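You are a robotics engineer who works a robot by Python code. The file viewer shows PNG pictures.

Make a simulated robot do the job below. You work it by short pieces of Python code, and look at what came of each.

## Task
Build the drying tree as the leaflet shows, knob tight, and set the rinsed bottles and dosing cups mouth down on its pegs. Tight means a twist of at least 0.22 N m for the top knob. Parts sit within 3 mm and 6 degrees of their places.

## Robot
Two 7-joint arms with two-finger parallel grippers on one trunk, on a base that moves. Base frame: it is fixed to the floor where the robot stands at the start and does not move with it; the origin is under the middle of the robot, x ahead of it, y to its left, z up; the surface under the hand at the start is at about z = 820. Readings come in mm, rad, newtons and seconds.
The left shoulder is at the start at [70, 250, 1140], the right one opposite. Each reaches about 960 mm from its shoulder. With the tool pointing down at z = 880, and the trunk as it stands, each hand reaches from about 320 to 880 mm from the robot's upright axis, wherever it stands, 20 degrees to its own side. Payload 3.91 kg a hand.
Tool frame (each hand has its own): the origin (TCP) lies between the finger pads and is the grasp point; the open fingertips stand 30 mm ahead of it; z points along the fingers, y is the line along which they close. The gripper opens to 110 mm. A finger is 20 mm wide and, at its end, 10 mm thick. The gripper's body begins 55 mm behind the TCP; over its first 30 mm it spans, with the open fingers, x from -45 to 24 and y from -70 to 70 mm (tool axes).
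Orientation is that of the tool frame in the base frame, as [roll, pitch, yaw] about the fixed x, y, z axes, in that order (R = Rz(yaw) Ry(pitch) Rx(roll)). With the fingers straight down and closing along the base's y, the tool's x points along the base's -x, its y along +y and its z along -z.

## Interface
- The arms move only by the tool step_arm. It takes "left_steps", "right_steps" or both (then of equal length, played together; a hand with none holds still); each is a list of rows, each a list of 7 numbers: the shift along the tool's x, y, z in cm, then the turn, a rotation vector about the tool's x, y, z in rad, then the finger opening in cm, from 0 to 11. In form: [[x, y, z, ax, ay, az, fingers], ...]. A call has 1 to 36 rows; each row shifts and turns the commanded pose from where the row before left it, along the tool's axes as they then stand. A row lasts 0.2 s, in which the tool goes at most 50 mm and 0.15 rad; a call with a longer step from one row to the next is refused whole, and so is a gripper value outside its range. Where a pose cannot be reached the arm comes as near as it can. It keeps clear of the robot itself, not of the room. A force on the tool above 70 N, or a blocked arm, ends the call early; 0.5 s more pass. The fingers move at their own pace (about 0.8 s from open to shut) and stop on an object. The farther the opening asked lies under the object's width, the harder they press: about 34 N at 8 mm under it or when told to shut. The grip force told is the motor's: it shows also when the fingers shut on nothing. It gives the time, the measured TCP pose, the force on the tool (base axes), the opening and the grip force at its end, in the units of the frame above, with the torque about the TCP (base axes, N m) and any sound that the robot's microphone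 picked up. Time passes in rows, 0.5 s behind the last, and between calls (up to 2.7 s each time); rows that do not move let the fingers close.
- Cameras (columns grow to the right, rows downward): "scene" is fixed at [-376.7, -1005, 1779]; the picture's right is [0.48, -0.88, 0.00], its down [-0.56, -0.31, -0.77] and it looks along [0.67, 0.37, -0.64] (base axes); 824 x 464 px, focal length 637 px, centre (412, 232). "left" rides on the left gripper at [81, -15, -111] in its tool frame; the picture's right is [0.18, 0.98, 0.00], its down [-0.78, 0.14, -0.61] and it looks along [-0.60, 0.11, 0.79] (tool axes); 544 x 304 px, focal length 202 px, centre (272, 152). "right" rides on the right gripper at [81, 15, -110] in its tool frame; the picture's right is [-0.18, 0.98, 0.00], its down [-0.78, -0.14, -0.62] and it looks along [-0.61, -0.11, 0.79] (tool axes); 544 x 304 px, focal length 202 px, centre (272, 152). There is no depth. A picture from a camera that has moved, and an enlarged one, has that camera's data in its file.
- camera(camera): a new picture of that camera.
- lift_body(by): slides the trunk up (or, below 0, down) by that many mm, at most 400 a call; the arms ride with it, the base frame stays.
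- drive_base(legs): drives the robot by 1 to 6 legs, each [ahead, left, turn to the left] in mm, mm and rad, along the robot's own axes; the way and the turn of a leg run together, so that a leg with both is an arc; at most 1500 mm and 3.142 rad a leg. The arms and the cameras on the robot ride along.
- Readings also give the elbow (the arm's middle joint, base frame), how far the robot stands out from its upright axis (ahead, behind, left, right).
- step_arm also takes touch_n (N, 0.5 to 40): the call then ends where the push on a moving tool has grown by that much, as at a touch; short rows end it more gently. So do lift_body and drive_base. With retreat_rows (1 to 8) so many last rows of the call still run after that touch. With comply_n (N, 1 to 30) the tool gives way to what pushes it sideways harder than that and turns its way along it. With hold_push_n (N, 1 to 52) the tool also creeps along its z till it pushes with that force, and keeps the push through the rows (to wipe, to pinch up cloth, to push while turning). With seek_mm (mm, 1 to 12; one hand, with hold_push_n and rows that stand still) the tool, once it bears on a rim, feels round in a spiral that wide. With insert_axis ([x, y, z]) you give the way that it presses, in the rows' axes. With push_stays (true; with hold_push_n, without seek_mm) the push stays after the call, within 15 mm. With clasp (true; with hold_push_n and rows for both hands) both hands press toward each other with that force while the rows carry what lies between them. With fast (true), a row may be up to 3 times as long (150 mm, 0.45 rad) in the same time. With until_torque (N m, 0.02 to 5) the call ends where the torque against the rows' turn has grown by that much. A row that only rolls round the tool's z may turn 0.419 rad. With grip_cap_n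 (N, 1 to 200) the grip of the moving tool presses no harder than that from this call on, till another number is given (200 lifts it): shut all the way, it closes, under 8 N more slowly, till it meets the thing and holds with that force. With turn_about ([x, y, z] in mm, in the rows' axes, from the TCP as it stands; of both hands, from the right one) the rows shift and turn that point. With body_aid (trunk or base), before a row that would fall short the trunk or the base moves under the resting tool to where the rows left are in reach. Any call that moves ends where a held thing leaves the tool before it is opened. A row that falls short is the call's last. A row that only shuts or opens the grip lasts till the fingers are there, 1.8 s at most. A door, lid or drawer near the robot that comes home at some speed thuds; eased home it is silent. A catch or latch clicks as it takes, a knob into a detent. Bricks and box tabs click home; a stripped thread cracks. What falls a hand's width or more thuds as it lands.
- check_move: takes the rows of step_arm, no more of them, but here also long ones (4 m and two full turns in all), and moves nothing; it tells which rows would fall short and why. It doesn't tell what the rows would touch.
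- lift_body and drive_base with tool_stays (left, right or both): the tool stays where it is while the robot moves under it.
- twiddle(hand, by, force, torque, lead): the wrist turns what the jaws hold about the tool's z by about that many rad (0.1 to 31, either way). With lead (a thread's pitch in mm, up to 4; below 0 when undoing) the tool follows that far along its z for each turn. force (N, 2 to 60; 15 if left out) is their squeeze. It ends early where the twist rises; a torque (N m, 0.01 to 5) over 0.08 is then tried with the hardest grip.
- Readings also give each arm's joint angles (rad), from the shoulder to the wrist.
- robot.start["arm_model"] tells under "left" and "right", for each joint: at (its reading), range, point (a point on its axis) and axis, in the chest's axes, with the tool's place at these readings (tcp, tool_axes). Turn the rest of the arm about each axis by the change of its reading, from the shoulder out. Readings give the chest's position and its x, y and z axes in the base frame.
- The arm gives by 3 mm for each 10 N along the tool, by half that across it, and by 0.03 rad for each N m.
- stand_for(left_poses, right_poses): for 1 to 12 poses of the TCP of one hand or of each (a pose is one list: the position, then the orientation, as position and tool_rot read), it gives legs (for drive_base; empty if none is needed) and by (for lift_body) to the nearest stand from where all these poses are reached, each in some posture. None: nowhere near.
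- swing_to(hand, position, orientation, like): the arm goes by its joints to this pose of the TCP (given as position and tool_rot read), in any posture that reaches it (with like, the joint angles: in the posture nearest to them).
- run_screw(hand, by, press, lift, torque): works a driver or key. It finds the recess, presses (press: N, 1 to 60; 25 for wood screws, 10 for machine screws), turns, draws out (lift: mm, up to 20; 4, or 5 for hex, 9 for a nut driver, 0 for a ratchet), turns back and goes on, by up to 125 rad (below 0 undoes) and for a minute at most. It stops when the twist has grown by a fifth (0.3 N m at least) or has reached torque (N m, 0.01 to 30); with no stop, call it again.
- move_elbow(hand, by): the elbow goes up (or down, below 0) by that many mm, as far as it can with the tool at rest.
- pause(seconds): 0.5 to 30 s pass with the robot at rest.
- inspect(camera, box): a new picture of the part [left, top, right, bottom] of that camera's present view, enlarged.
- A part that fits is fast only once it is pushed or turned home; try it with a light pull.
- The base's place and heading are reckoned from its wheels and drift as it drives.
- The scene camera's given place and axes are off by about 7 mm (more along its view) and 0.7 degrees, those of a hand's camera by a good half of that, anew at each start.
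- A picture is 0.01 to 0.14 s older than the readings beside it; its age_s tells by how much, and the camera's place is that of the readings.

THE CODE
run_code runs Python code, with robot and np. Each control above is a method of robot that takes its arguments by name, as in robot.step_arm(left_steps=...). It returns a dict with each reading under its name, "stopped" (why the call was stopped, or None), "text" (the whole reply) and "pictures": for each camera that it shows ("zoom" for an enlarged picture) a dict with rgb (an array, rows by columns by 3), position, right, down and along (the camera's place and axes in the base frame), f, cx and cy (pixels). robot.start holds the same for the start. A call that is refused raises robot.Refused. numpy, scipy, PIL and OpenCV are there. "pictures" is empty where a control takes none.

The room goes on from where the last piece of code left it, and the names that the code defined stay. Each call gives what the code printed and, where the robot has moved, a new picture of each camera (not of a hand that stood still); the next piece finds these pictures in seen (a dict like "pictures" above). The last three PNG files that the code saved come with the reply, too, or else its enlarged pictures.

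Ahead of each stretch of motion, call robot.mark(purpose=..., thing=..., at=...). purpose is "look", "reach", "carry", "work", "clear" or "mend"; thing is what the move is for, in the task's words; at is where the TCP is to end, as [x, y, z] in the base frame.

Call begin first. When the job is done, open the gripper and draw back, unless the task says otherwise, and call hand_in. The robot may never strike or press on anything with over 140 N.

Request:
begin()

```text
The code runs in /workdir/runs/start0.
clock: 0.0
left_position: [493.0, -93.0, 1160.9]
left_tool_rot: [3.141, 0.0, 3.141]
left_contact_force: [-0.5, 0.0, 0.0]
left_torque: [0.0, -0.01, -0.02]
left_finger_gap: 109.9
left_gripper_force: 0.1
left_joint angles: [1.881, 0.093, -1.377, 1.543, -1.264, 1.791, -1.627]
left_elbow: [450.1, 267.2, 1266.7]
right_position: [343.9, -488.2, 1160.4]
right_tool_rot: [3.139, -0.001, 3.142]
right_contact_force: [-0.1, 0.7, 0.5]
right_torque: [0.01, 0.03, -0.01]
right_finger_gap: 109.5
right_gripper_force: 0.0
right_joint angles: [0.693, 1.777, -0.164, 2.101, -1.141, 1.934, -2.62]
right_elbow: [35.7, -641.1, 1214.0]
trunk travel left (down, up): [-575.0, 365.0]
robot x, y, heading: [-1.3, 2.2, -0.002]
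stands out: [542.0, 290.0, 331.0, 723.0]
chest position: [2.9, -3.3, 1139.7]
chest axes: [[1.0, 0.0, -0.0029], [0.0, 1.0, 0.0021], [0.0029, -0.0021, 1.0]]
at 0 s; pictures: scene, right, left
```

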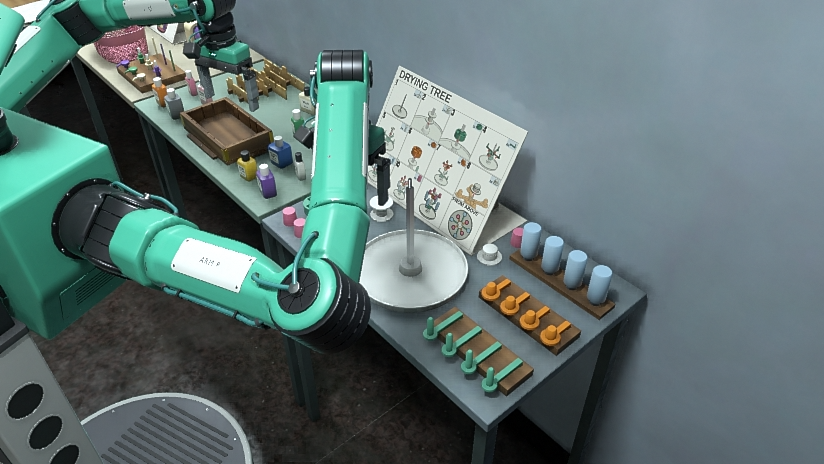

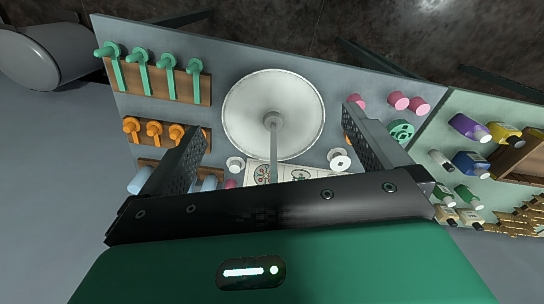

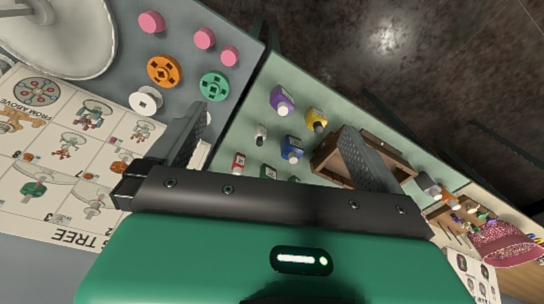

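```python
import numpy as np
from PIL import Image
print(robot.start.keys())
for k,v in robot.start.items():
    if k not in('pictures','text'): print(k, v)
def save(p,name,scale=1):
    im=Image.fromarray(np.asarray(p['rgb']).astype(np.uint8))
    if scale!=1: im=im.resize((int(im.width*scale),int(im.height*scale)),Image.LANCZOS)
    im.save(name)
r=robot.inspect(camera='scene',box=[360,55,540,260])
print(r['text'])
p=r['pictures']['zoom']; print({k:(v if k!='rgb' else v.shape) for k,v in p.items()})
save(p,'leaf.png',2)
```

```text
dict_keys(['stopped', 'text', 'clock', 'left_position', 'left_tool_rot', 'left_contact_force', 'left_torque', 'left_finger_gap', 'left_gripper_force', 'left_joint angles', 'left_elbow', 'right_position', 'right_tool_rot', 'right_contact_force', 'right_torque', 'right_finger_gap', 'right_gripper_force', 'right_joint angles', 'right_elbow', 'trunk travel left (down, up)', 'robot x, y, heading', 'stands out', 'chest position', 'chest axes', 'pictures', 'arm_model'])
stopped None
clock 0.0
left_position [493.0, -93.0, 1160.9]
left_tool_rot [3.141, 0.0, 3.141]
left_contact_force [-0.5, 0.0, 0.0]
left_torque [0.0, -0.01, -0.02]
left_finger_gap 109.9
left_gripper_force 0.1
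left_joint angles [1.881, 0.093, -1.377, 1.543, -1.264, 1.791, -1.627]
left_elbow [450.1, 267.2, 1266.7]
right_position [343.9, -488.2, 1160.4]
right_tool_rot [3.139, -0.001, 3.142]
right_contact_force [-0.1, 0.7, 0.5]
right_torque [0.01, 0.03, -0.01]
right_finger_gap 109.5
right_gripper_force 0.0
right_joint angles [0.693, 1.777, -0.164, 2.101, -1.141, 1.934, -2.62]
right_elbow [35.7, -641.1, 1214.0]
trunk travel left (down, up) [-575.0, 365.0]
robot x, y, heading [-1.3, 2.2, -0.002]
stands out [542.0, 290.0, 331.0, 723.0]
chest position [2.9, -3.3, 1139.7]
chest axes [[1.0, 0.0, -0.0029], [0.0, 1.0, 0.0021], [0.0029, -0.0021, 1.0]]
arm_model {'left': {'at': [1.88077, 0.09285, -1.37672, 1.54357, -1.26275, 1.79088, -1.62595], 'range': [[-1.15192, 2.96706], [-0.40143, 2.56563], [-2.56563, 2.56563], [0.03491, 2.51327], [-2.86234, 2.86234], [-2.00713, 2.00713], [-3.00197, 3.00197]], 'point': [[66.7, 176.8, 0.2], [66.7, 252.4, 0.0], [180.4, 263.6, 36.8], [446.2, 270.2, 126.8], [471.4, 157.3, 159.1], [484.7, -87.7, 214.9], [485.0, -87.8, 159.9]], 'axis': [[0.0, -1.0, 0.0021], [-0.3078, 0.002, 0.9514], [-0.9473, -0.0934, -0.3063], [0.3191, -0.194, -0.9277], [-0.053, 0.9736, -0.2218], [0.9984, 0.0555, 0.005], [-0.0052, 0.0034, 1.0]], 'slides': [False, False, False, False, False, False, False], 'tcp': [485.7, -88.3, 24.9], 'tool_axes': [[-1.0, -0.0003, -0.0052], [-0.0003, 1.0, -0.0034], [0.0052, -0.0034, -1.0]]}, 'right': {'at': [0.69202, 1.77605, -0.16493, 2.1012, -1.14075, 1.93452, -2.61974], 'range': [[-1.15192, 2.96706], [-0.40143, 2.56563], [-2.56563, 2.56563], [0.03491, 2.51327], [-2.86234, 2.86234], [-2.00713, 2.00713], [-3.00197, 3.00197]], 'point': [[66.7, -172.0, 0.9], [66.7, -247.6, 1.0], [51.0, -365.1, 20.1], [31.7, -639.8, 74.7], [133.9, -601.7, 124.9], [337.2, -484.2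, 215.1], [337.5, -484.3, 160.1]], 'axis': [[0.0, -1.0, 0.0021], [-0.7681, -0.0013, -0.6403], [-0.1306, -0.9787, 0.1586], [-0.4923, 0.2029, 0.8465], [0.8084, 0.4671, 0.3582], [-0.4986, 0.8668, -0.0051], [0.0048, -0.0032, -1.0]], 'slides': [False, False, False, False, False, False, False], 'tcp': [338.2, -484.8, 25.1], 'tool_axes': [[-1.0, 0.0, -0.0048], [0.0, 1.0, -0.0032], [0.0048, -0.0032, -1.0]]}}
2.26 times; it has an f, cx and cy of its own
{'position': array([ -376.7, -1005. ,  1779. ]), 'right': array([ 0.4815, -0.8765,  0.    ]), 'down': array([-0.5595, -0.3074, -0.7697]), 'along': array([ 0.6746,  0.3706, -0.6384]), 'f': 1442.7, 'cx': 326.0, 'cy': 400.6, 'age_s': 0.119, 'rgb': (464, 824, 3)}
at 0 s; pictures: leaf.png
```

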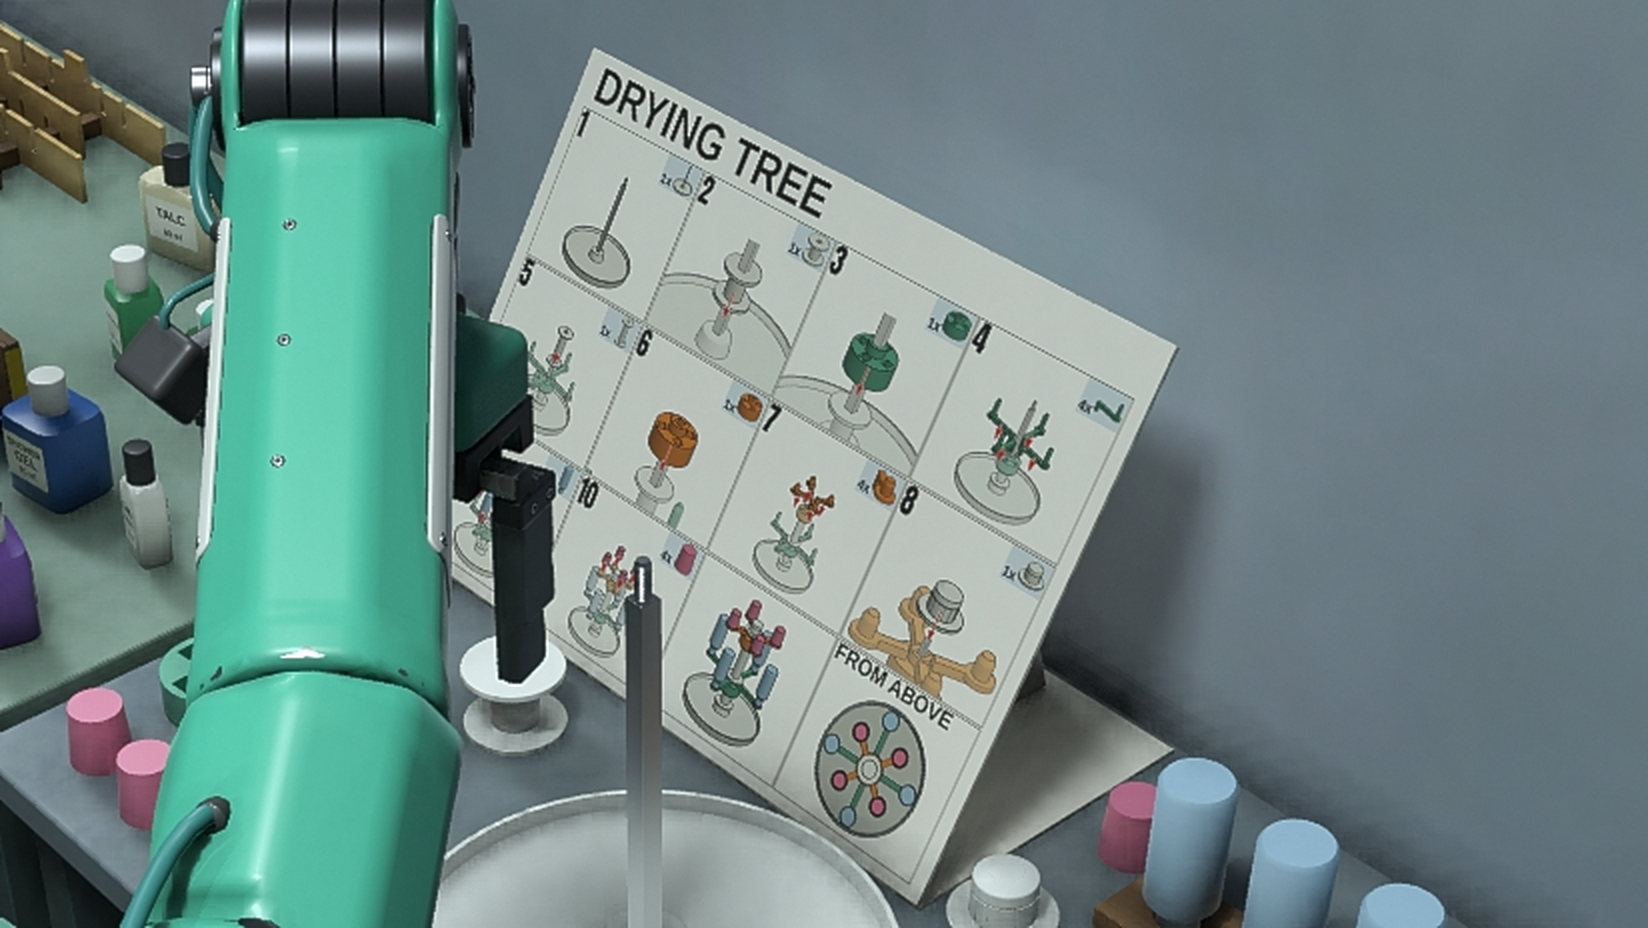

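```python
def zoom(cam,box,name,scale=1):
    r=robot.inspect(camera=cam,box=box); p=r['pictures']['zoom']; save(p,name,scale); return p
z1=zoom('scene',[385,75,475,152],'a.png',2)
z2=zoom('scene',[430,110,530,187],'b.png',2)
z3=zoom('scene',[400,170,500,247],'c.png',2)
```

```text
at 0 s; pictures: a.png, b.png, c.png
```

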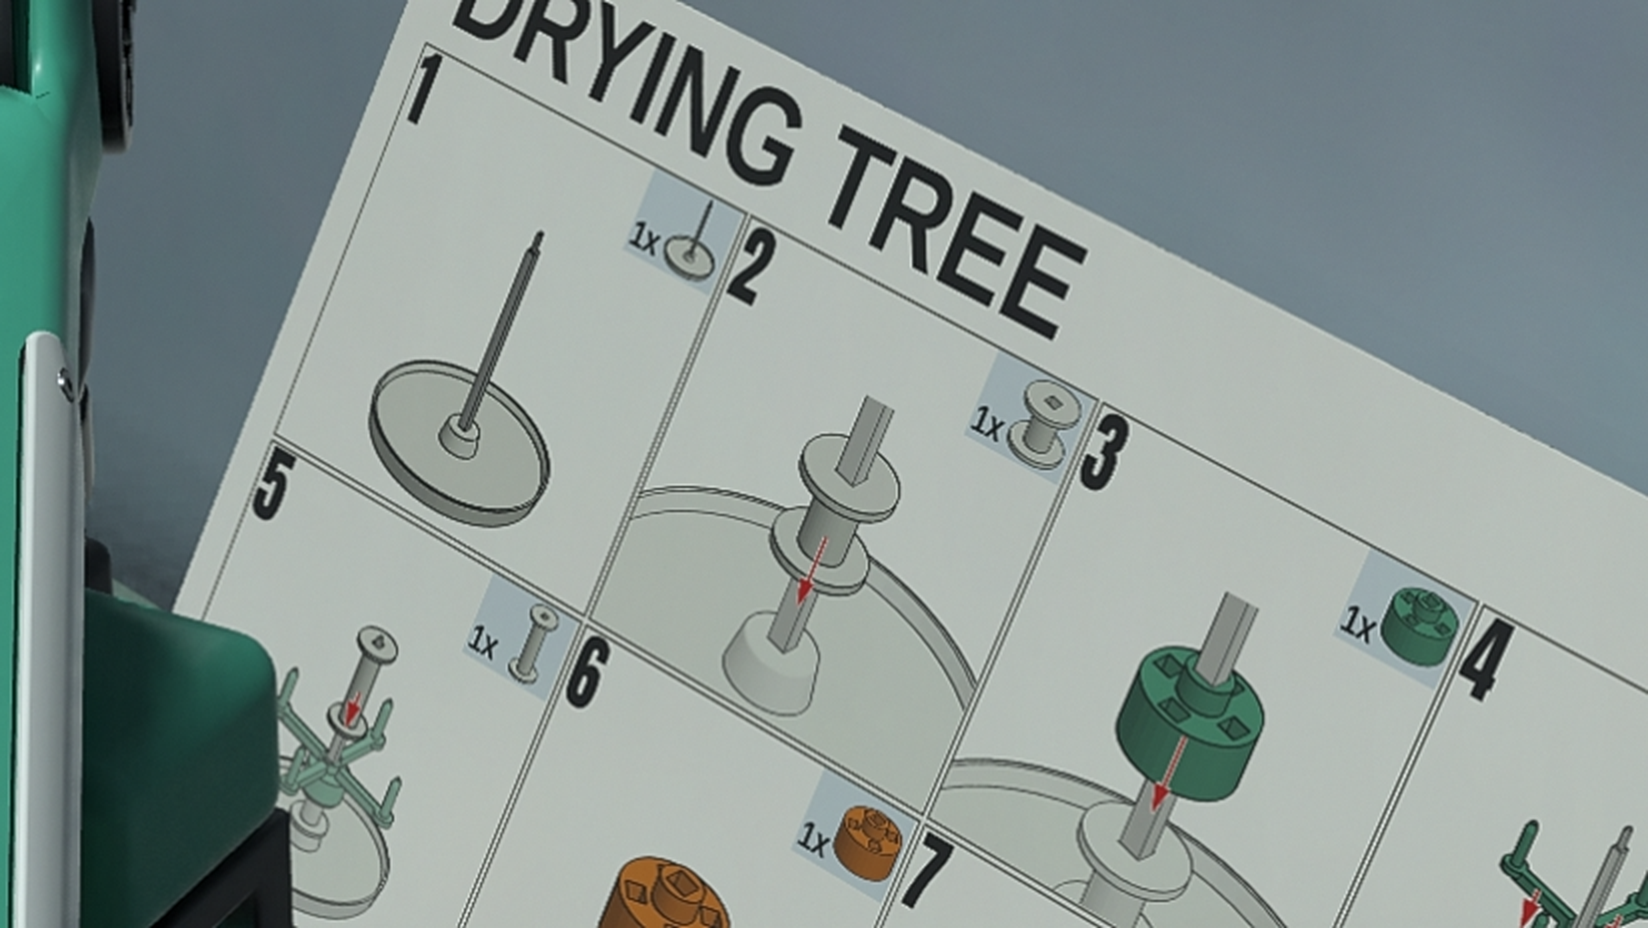

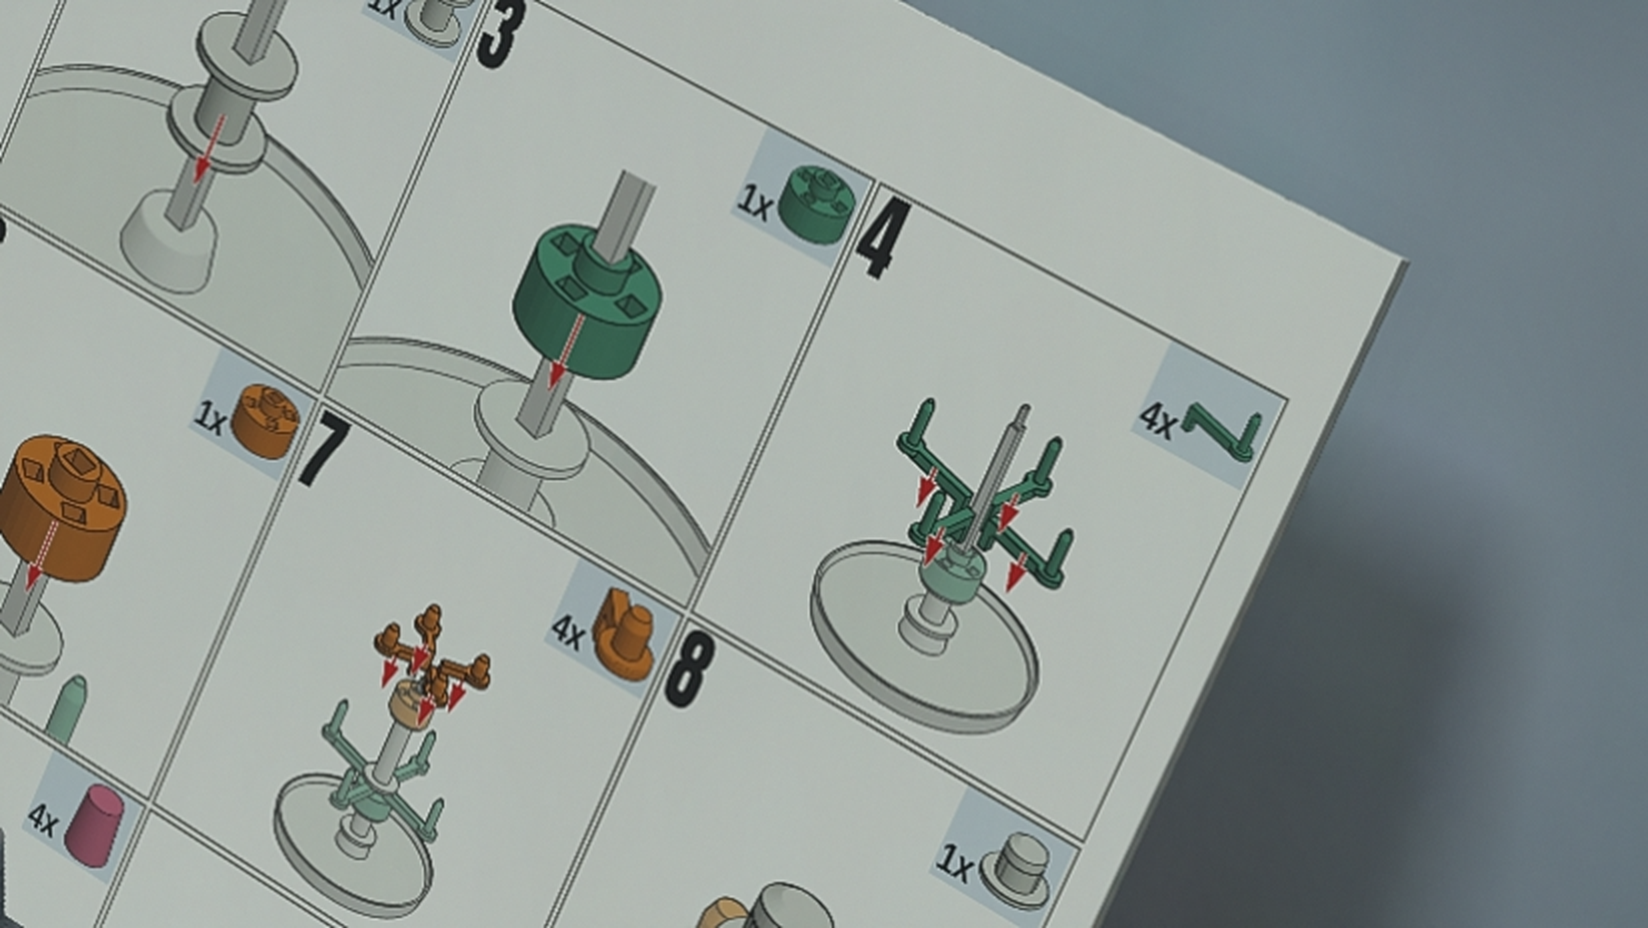

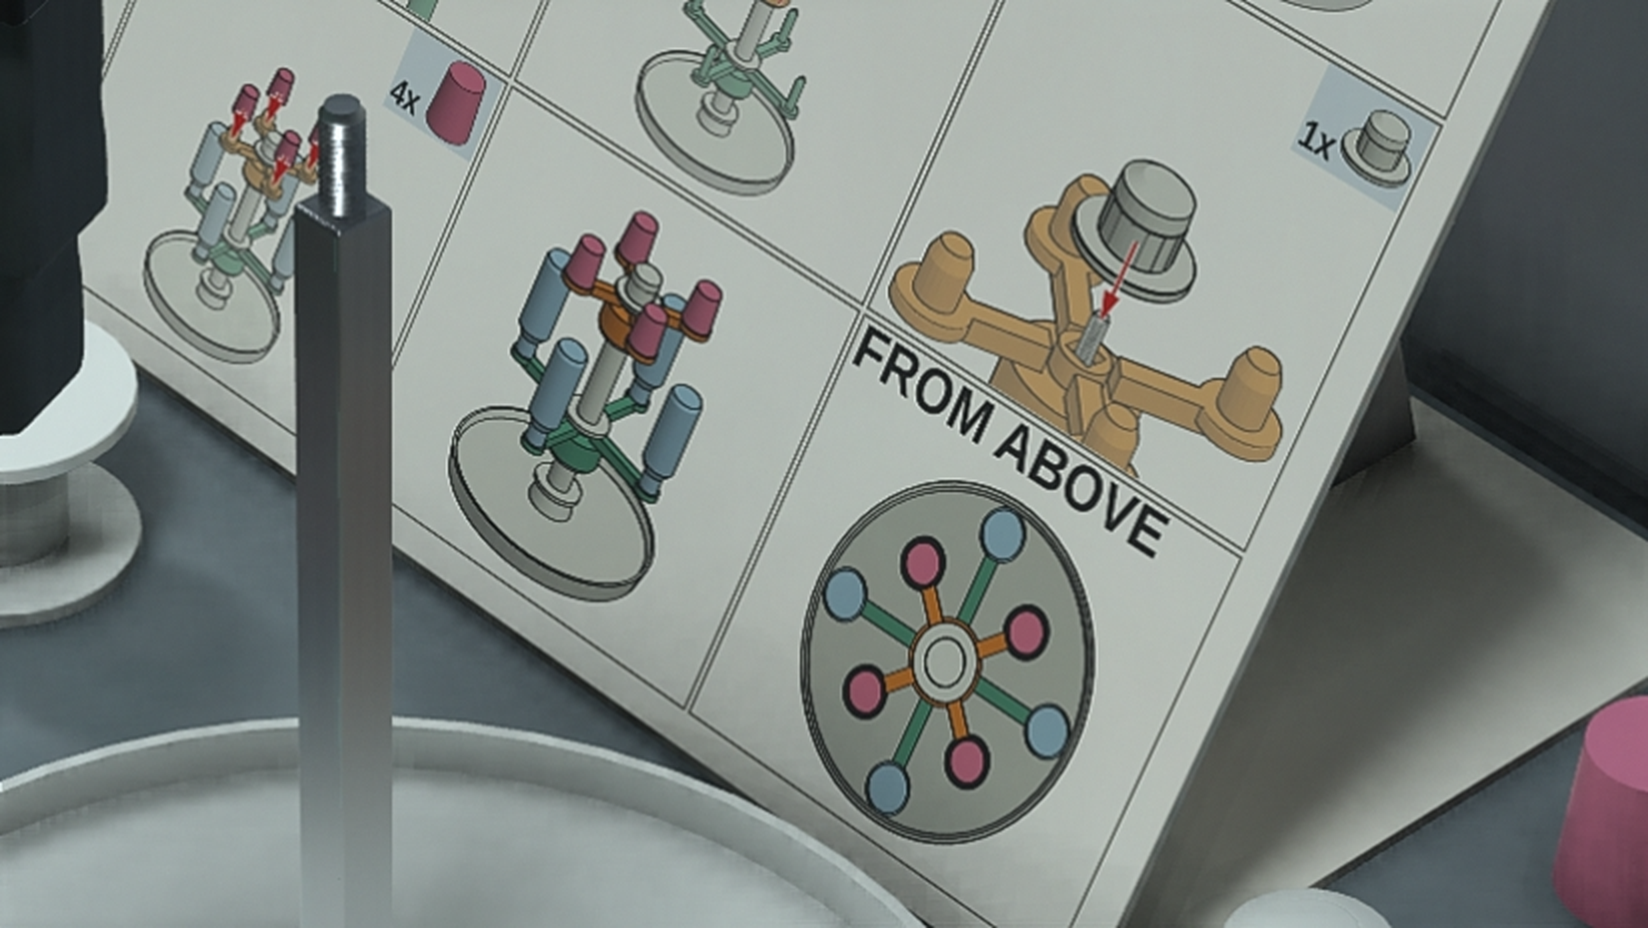

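```python
z4=zoom('scene',[410,290,550,400],'a.png',2)
z5=zoom('scene',[465,215,625,355],'b.png',2)
z6=zoom('scene',[340,170,500,315],'c.png',2)
```

```text
at 0 s; pictures: a.png, b.png, c.png
```

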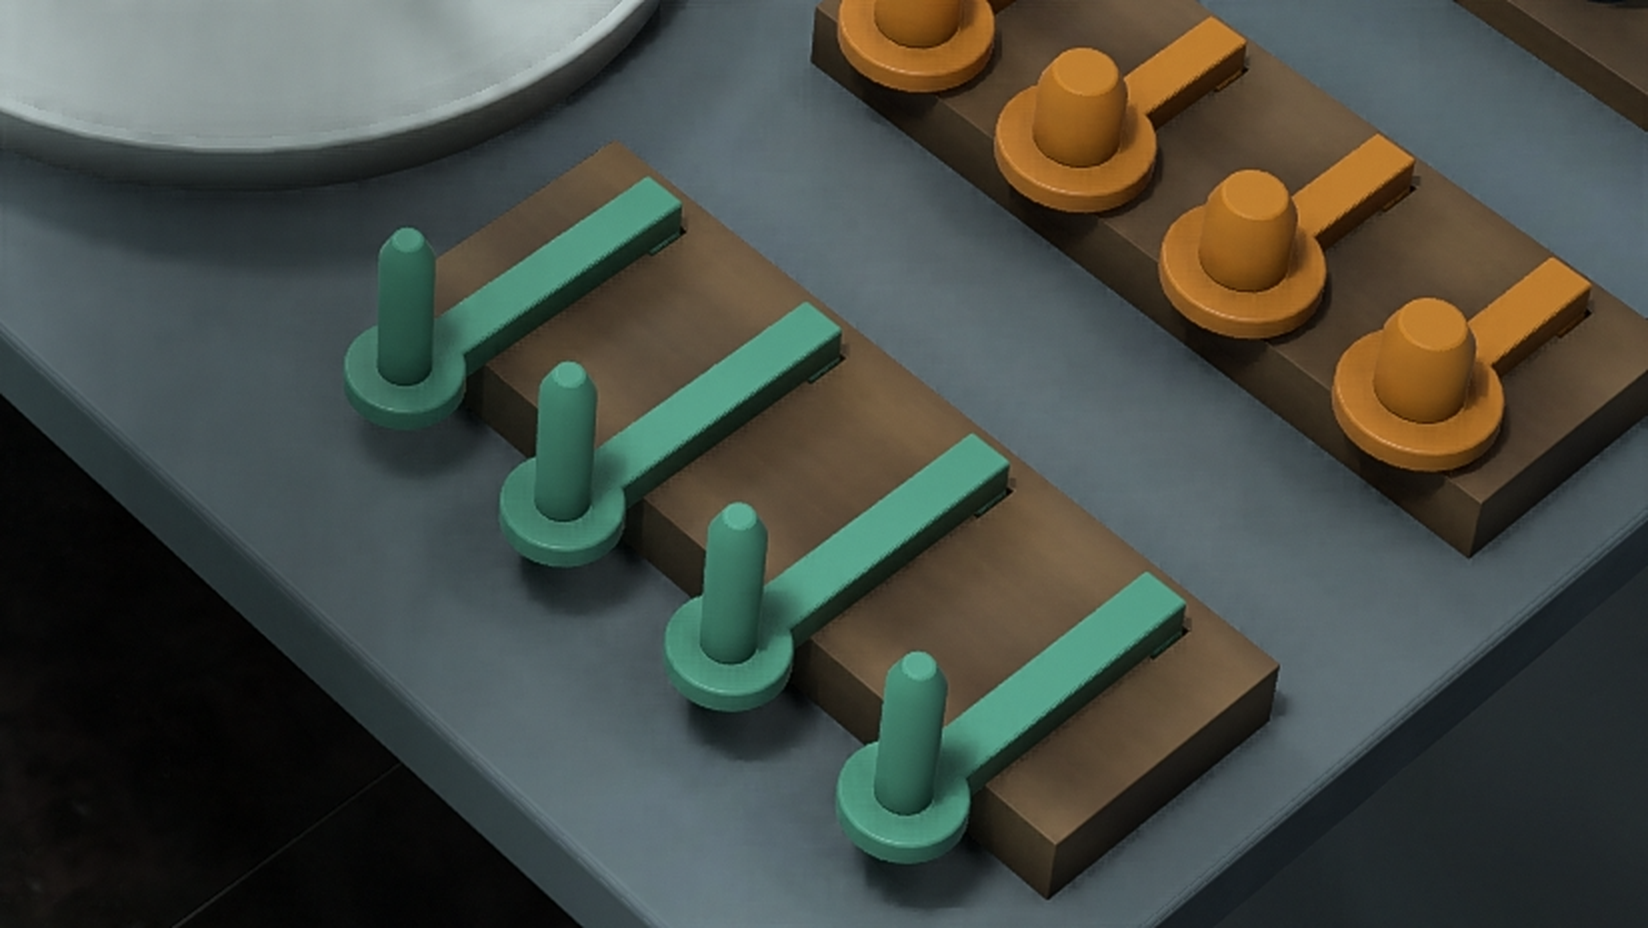

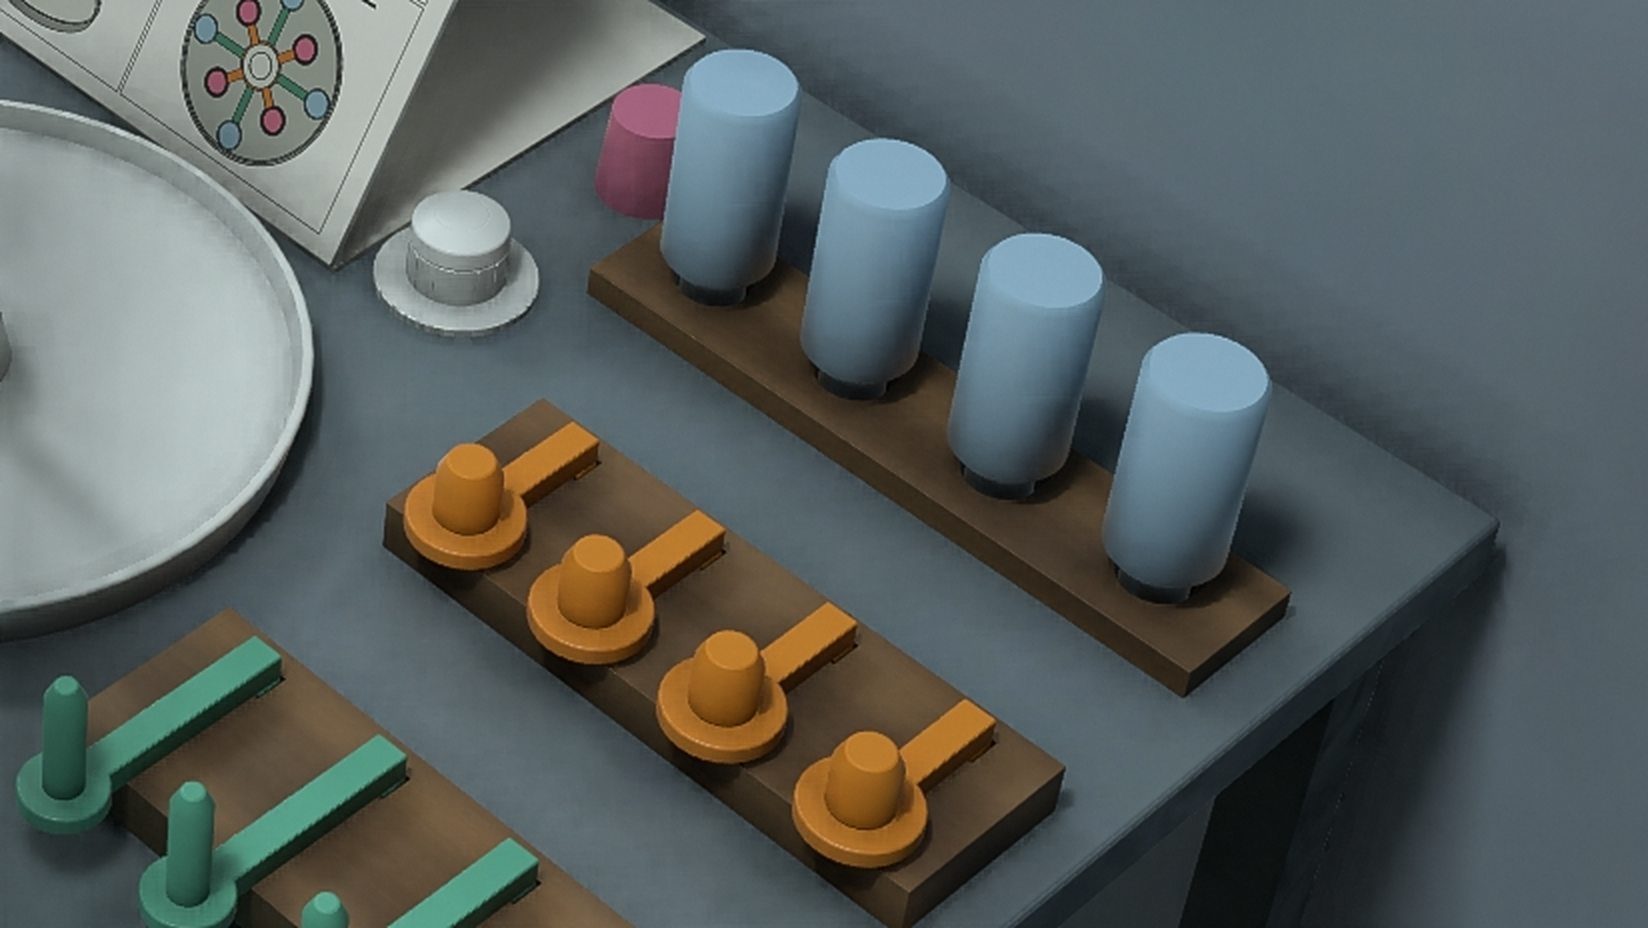

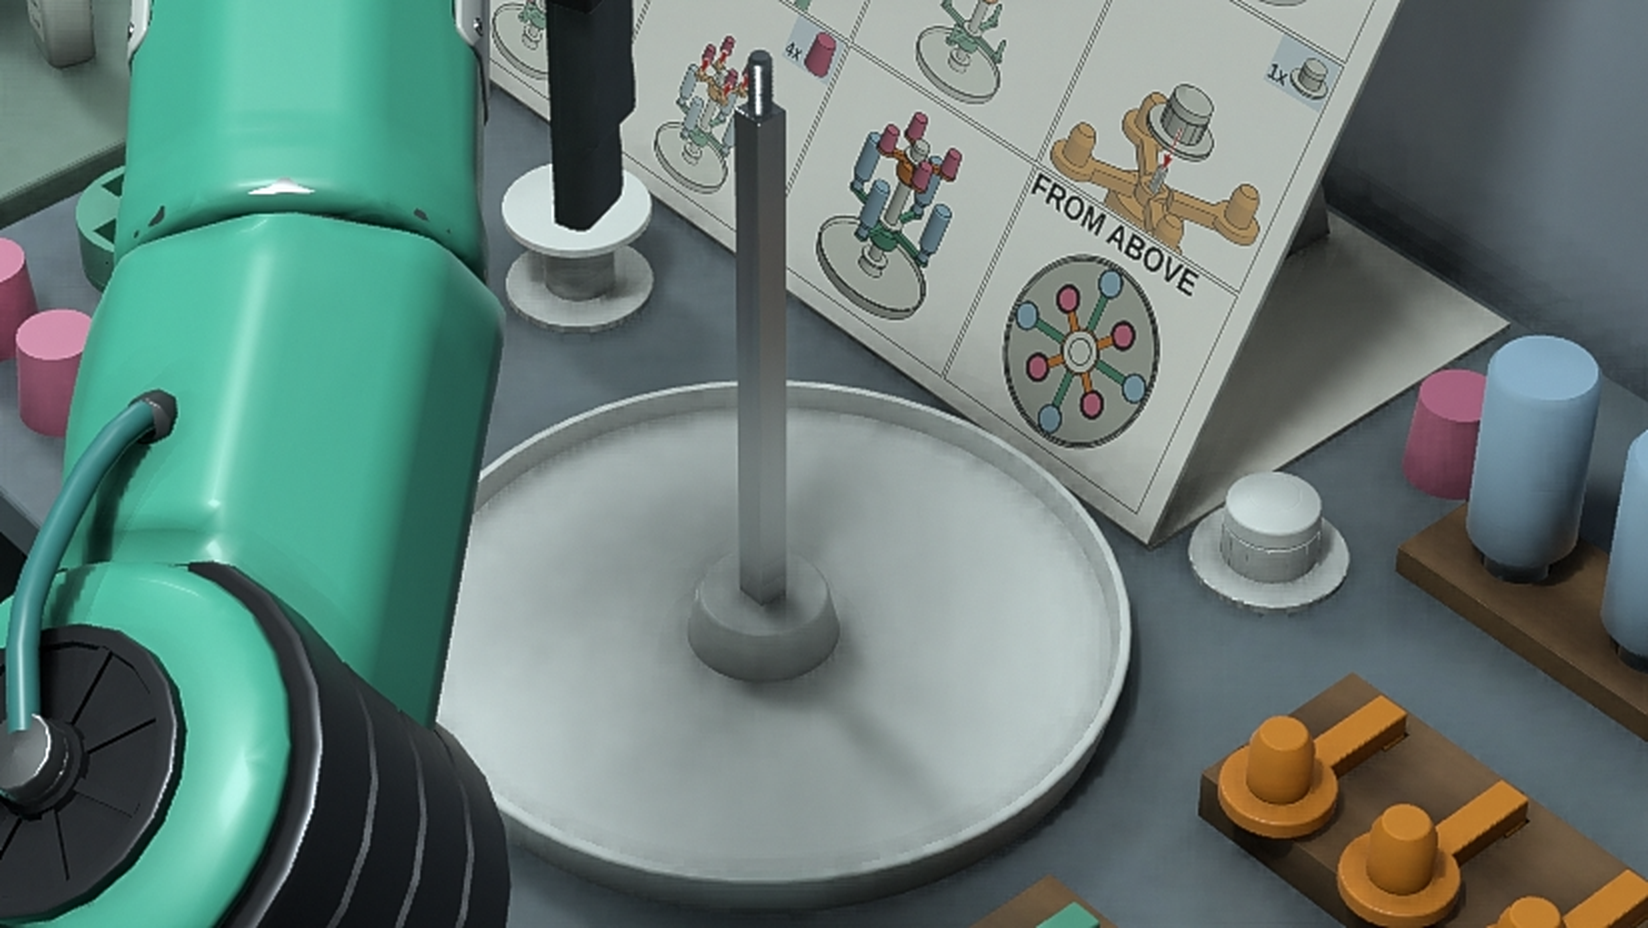

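```python
z7=zoom('left',[110,0,260,130],'a.png',2)
z8=zoom('left',[0,60,160,260],'b.png',2)
z9=zoom('right',[200,60,440,195],'c.png',2)
```

```text
at 0 s; pictures: a.png, b.png, c.png
```

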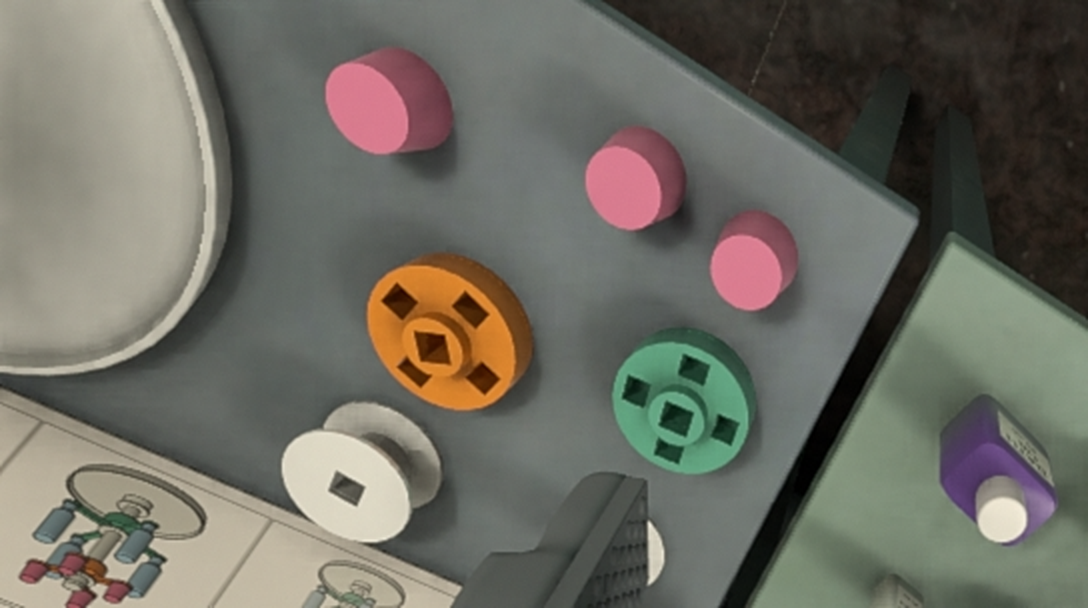

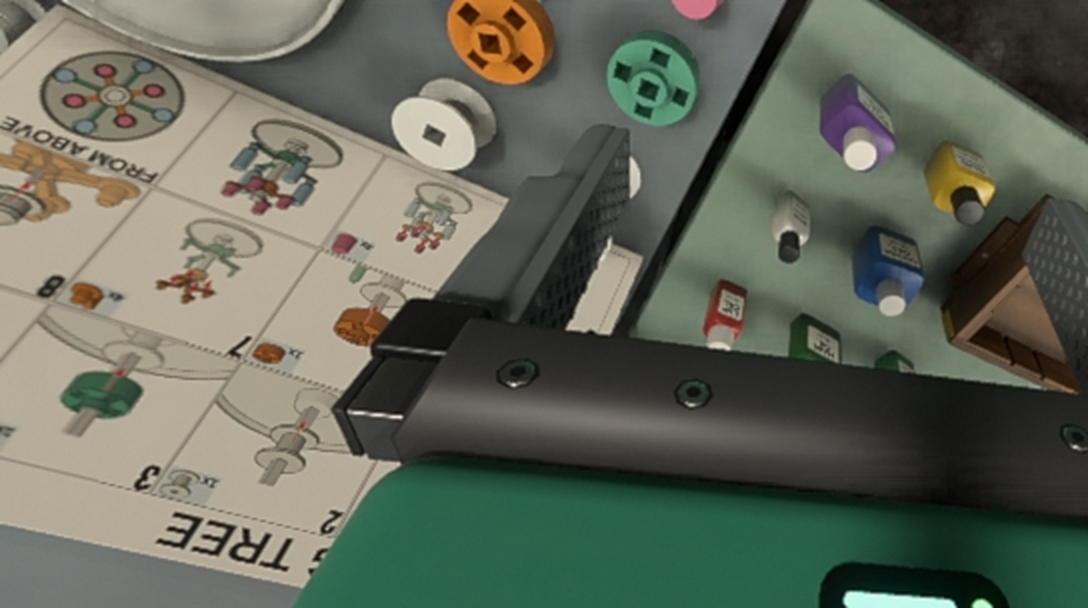

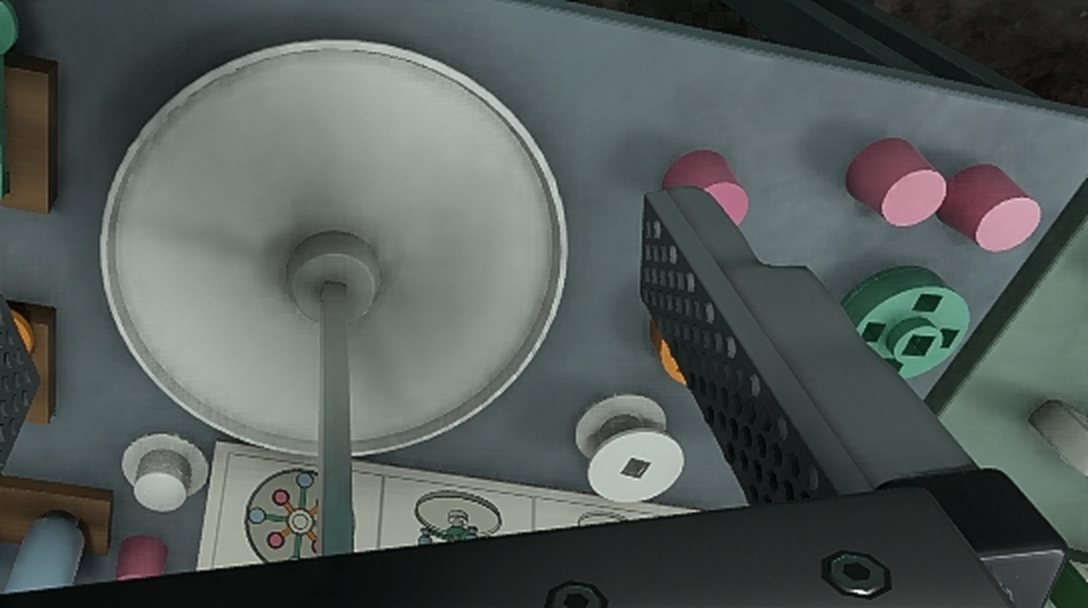

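```python
import cv2
from scipy.spatial.transform import Rotation as Rot
np.set_printoptions(precision=2,suppress=True,linewidth=160)
def ray(p,u,v):
    d=np.array(p['along'])+np.array(p['right'])*(u-p['cx'])/p['f']+np.array(p['down'])*(v-p['cy'])/p['f']
    return np.array(p['position'],float), d/np.linalg.norm(d)
def onz(p,u,v,z):
    o,d=ray(p,u,v); return o+d*(z-o[2])/d[2]
def proj(p,X):
    X=np.asarray(X,float)-np.array(p['position']); a=X@np.array(p['along'])
    return np.stack([p['cx']+p['f']*(X@np.array(p['right']))/a, p['cy']+p['f']*(X@np.array(p['down']))/a],-1)
def tri(obs):
    A=np.zeros((3,3));b=np.zeros(3)
    rs=[ray(p,u,v) for p,u,v in obs]
    for o,d in rs:
        M=np.eye(3)-np.outer(d,d);A+=M;b+=M@o
    X=np.linalg.solve(A,b)
    return X,[round(float(np.linalg.norm(np.cross(X-o,d))),2) for o,d in rs]
# images were displayed at scale 2
def h(p,u,v): return (p,(u+.5)/2-.5,(v+.5)/2-.5)
for n,p in [('z7',z7),('z9',z9),('z6',z6)]: print(n,{k:(v if k!='rgb' else v.shape) for k,v in p.items()})
print('spacer hole',tri([h(z7,346,488),h(z9,634,467)]), tri([h(z7,346,488),h(z9,634,467),h(z6,577,208)]))
print('green hub',tri([h(z7,677,418),h(z9,918,344)]))
print('cupB',tri([h(z7,624,186),h(z9,913,197),h(z6,56,334)]))
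print('cupC',tri([h(z7,746,271),h(z9,1008,223)]))
print('post base',tri([h(z9,335,283),h(z6,763,588)]))
print('knob top',tri([h(z9,160,491),h(z6,1273,503)]))
def topdown(p,z,x0,x1,y0,y1,s=2):
    xs=np.arange(x1,x0,-1/s);ys=np.arange(y1,y0,-1/s)
    X,Y=np.meshgrid(xs,ys,indexing='ij')
    uv=proj(p,np.stack([X,Y,np.full_like(X,z)],-1)).astype(np.float32)
    return cv2.remap(np.asarray(p['rgb']).astype(np.uint8),uv[...,0],uv[...,1],cv2.INTER_CUBIC)
S0=robot.start['pictures']
zs=robot.inspect(camera='scene',box=[250,130,660,440])['pictures']['zoom']
im=topdown(zs,820,200,800,-1050,-50,1.5)
for x in range(200,801,100): cv2.line(im,(0,int((800-x)*1.5)),(1500,int((800-x)*1.5)),(255,255,0),1); cv2.putText(im,str(x),(0,int((800-x)*1.5)-2),0,.5,(255,255,0))
for y in range(-1000,-50,100): cv2.line(im,(int((-50-y)*1.5),0),(int((-50-y)*1.5),900),(255,255,0),1); cv2.putText(im,str(y),(int((-50-y)*1.5),15),0,.5,(255,255,0))
Image.fromarray(im).save('a.png')
```

```text
z7 {'position': array([ 410.6, -107. , 1271.7]), 'right': array([-0.18,  0.98,  0.  ]), 'down': array([0.77, 0.14, 0.62]), 'along': array([ 0.61,  0.11, -0.79]), 'f': 473.6, 'cx': 475.4, 'cy': 355.4, 'age_s': 0.107, 'rgb': (304, 544, 3)}
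z9 {'position': array([ 263.5, -476.1, 1271.4]), 'right': array([0.18, 0.98, 0.  ]), 'down': array([ 0.78, -0.14,  0.62]), 'along': array([ 0.61, -0.11, -0.79]), 'f': 456.1, 'cx': 163.9, 'cy': 207.2, 'age_s': 0.107, 'rgb': (304, 544, 3)}
z6 {'position': array([ -376.7, -1005. ,  1779. ]), 'right': array([ 0.48, -0.88,  0.  ]), 'down': array([-0.56, -0.31, -0.77]), 'along': array([ 0.67,  0.37, -0.64]), 'f': 2039.7, 'cx': 386.4, 'cy': 198.4, 'age_s': 0.119, 'rgb': (464, 824, 3)}
spacer hole (array([ 655.77, -356.95,  851.3 ]), [2.74, 2.74]) (array([ 653.63, -355.43,  857.22]), [4.4, 3.51, 4.05])
green hub (array([ 595.01, -202.69,  847.25]), [3.08, 3.08])
cupB (array([ 502.9 , -224.05,  852.65]), [4.81, 2.84, 4.05])
cupC (array([ 525.46, -174.19,  848.62]), [2.86, 2.86])
post base (array([ 498.97, -516.3 ,  861.35]), [4.22, 4.22])
knob top (array([ 626.11, -647.61,  856.74]), [3.13, 3.13])
at 0 s; pictures: a.png
```

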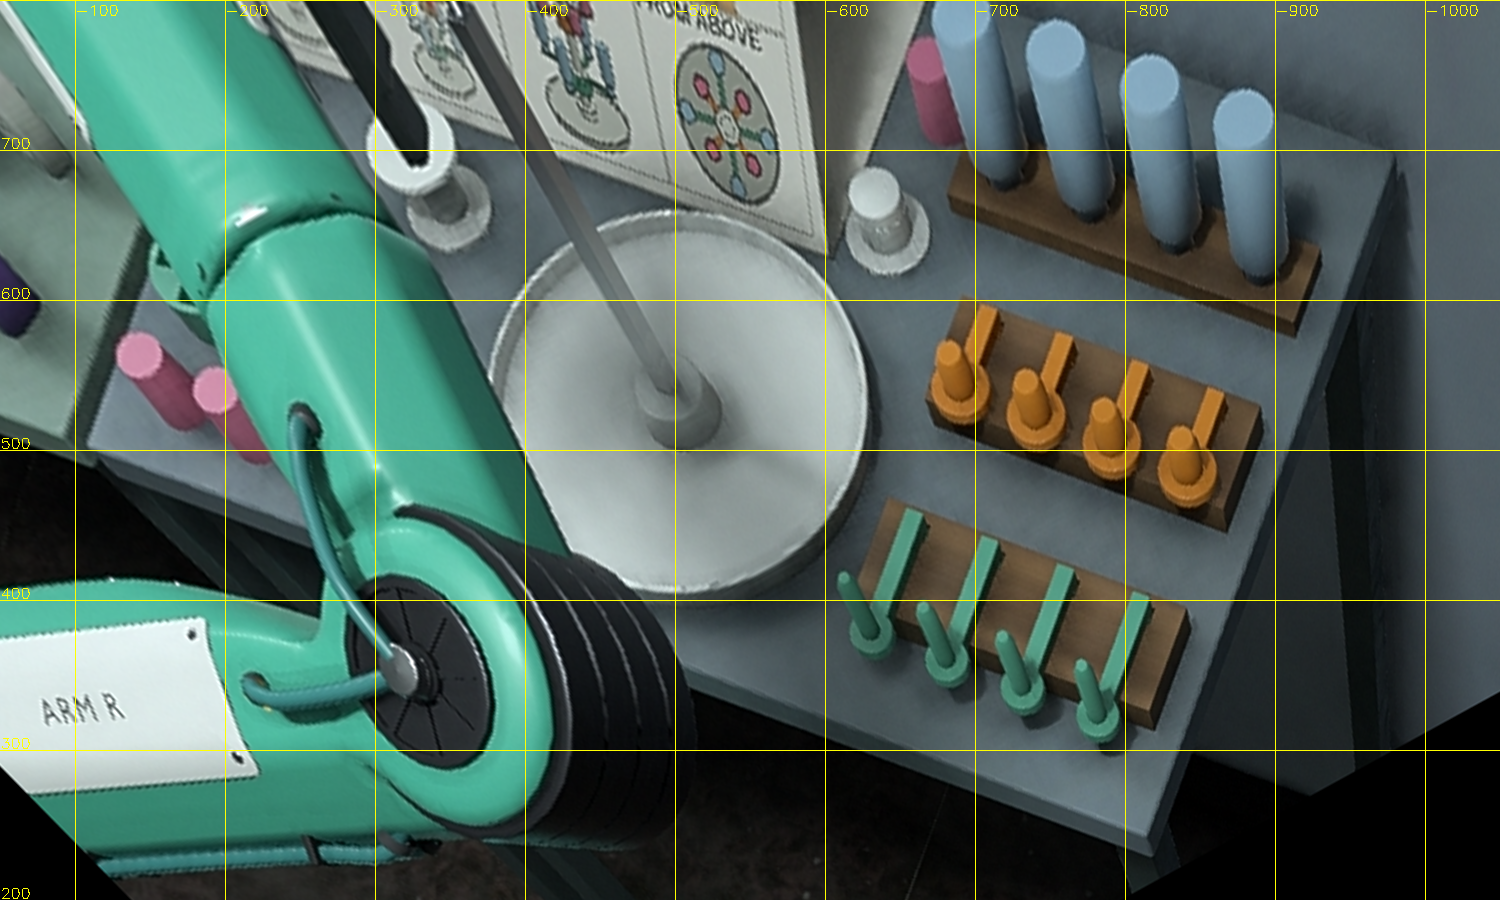

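```python
import pickle
def mosaic(cam,box=None,k=4):
    """stitch enlarged tiles to one sharp picture (k times) with its own camera data"""
    base=robot.camera(camera=cam); b=base['pictures'][cam]; H,W=b['rgb'].shape[:2]
    if box is None: box=[0,0,W,H]
    l,t,r_,bo=box; w,hh=int((r_-l)*k),int((bo-t)*k)
    out=dict(b); out['f']=b['f']*k; out['cx']=(b['cx']-l)*k; out['cy']=(b['cy']-t)*k
    img=np.zeros((hh,w,3),np.uint8); tw,th=W/k,H/k
    nx=int(np.ceil((r_-l)/(tw-2)-1e-6)); ny=int(np.ceil((bo-t)/(th-2)-1e-6))
    U,V=np.meshgrid(np.arange(w)+.5,np.arange(hh)+.5)
    for j in range(ny):
        for i in range(nx):
            x0=min(l+i*(tw-2),W-tw); y0=min(t+j*(th-2),H-th)
            z=robot.inspect(camera=cam,box=[x0,y0,x0+tw,y0+th])['pictures']['zoom']
            mu=((U-out['cx'])/out['f']*z['f']+z['cx']-.5).astype(np.float32); mv=((V-out['cy'])/out['f']*z['f']+z['cy']-.5).astype(np.float32)
            m=(mu>=-.5)&(mu<=W-.5)&(mv>=-.5)&(mv<=H-.5)
            img[m]=cv2.remap(np.asarray(z['rgb']).astype(np.uint8),mu,mv,cv2.INTER_LINEAR,borderMode=cv2.BORDER_REPLICATE)[m]
    out['rgb']=img; return out
r=robot.camera(camera='left'); print(r.keys()); print(r['text']); p=r['pictures']['left']; print({k:(repr(v.tolist()) if isinstance(v,np.ndarray) else v) for k,v in p.items() if k!='rgb'})
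sc=S0['scene']
for n,(u,v,z) in {'leg FL':(312,418,0),'base rim':(250,440,250),'base rim2':(160,393,250),'base rim3':(82,420,250),'tableFR':(487,430,820),'tableBR':(647,296,820),'tableFL':(262,220,820)}.items(): print(n,onz(sc,u,v,z))
zoom('scene',[180,0,330,120],'a.png',1.5)
zoom('scene',[270,90,420,220],'b.png',1.5)
print(robot.stand_for(right_poses=[[630,-890,890,3.141,0,2.79],[710,-680,870,3.141,0,2.79],[505,-510,1090,3.141,0,2.79]])['text'])
```

```text
dict_keys(['stopped', 'text', 'taken', 'pictures'])
taken
{'position': '[410.6, -107.0, 1271.7]', 'right': '[-0.1789, 0.9838, 0.0008]', 'down': '[0.7749, 0.1404, 0.6162]', 'along': '[0.6061, 0.1109, -0.7876]', 'f': 202.5, 'cx': 272.0, 'cy': 152.0, 'age_s': 0.107}
leg FL [ 521.64 -142.49    0.  ]
base rim [ 258.64 -157.53  250.  ]
base rim2 [252.87 169.05 250.  ]
base rim3 [ 83.17 291.32 250.  ]
tableFR [ 232.53 -817.05  820.  ]
tableBR [ 689.85 -982.78  820.  ]
tableFL [ 502.24 -109.41  820.  ]
legs: [[150.0, -225.0, 0.0]]
by: 0.0
at 0 s; pictures: scene, a.png, b.png
```

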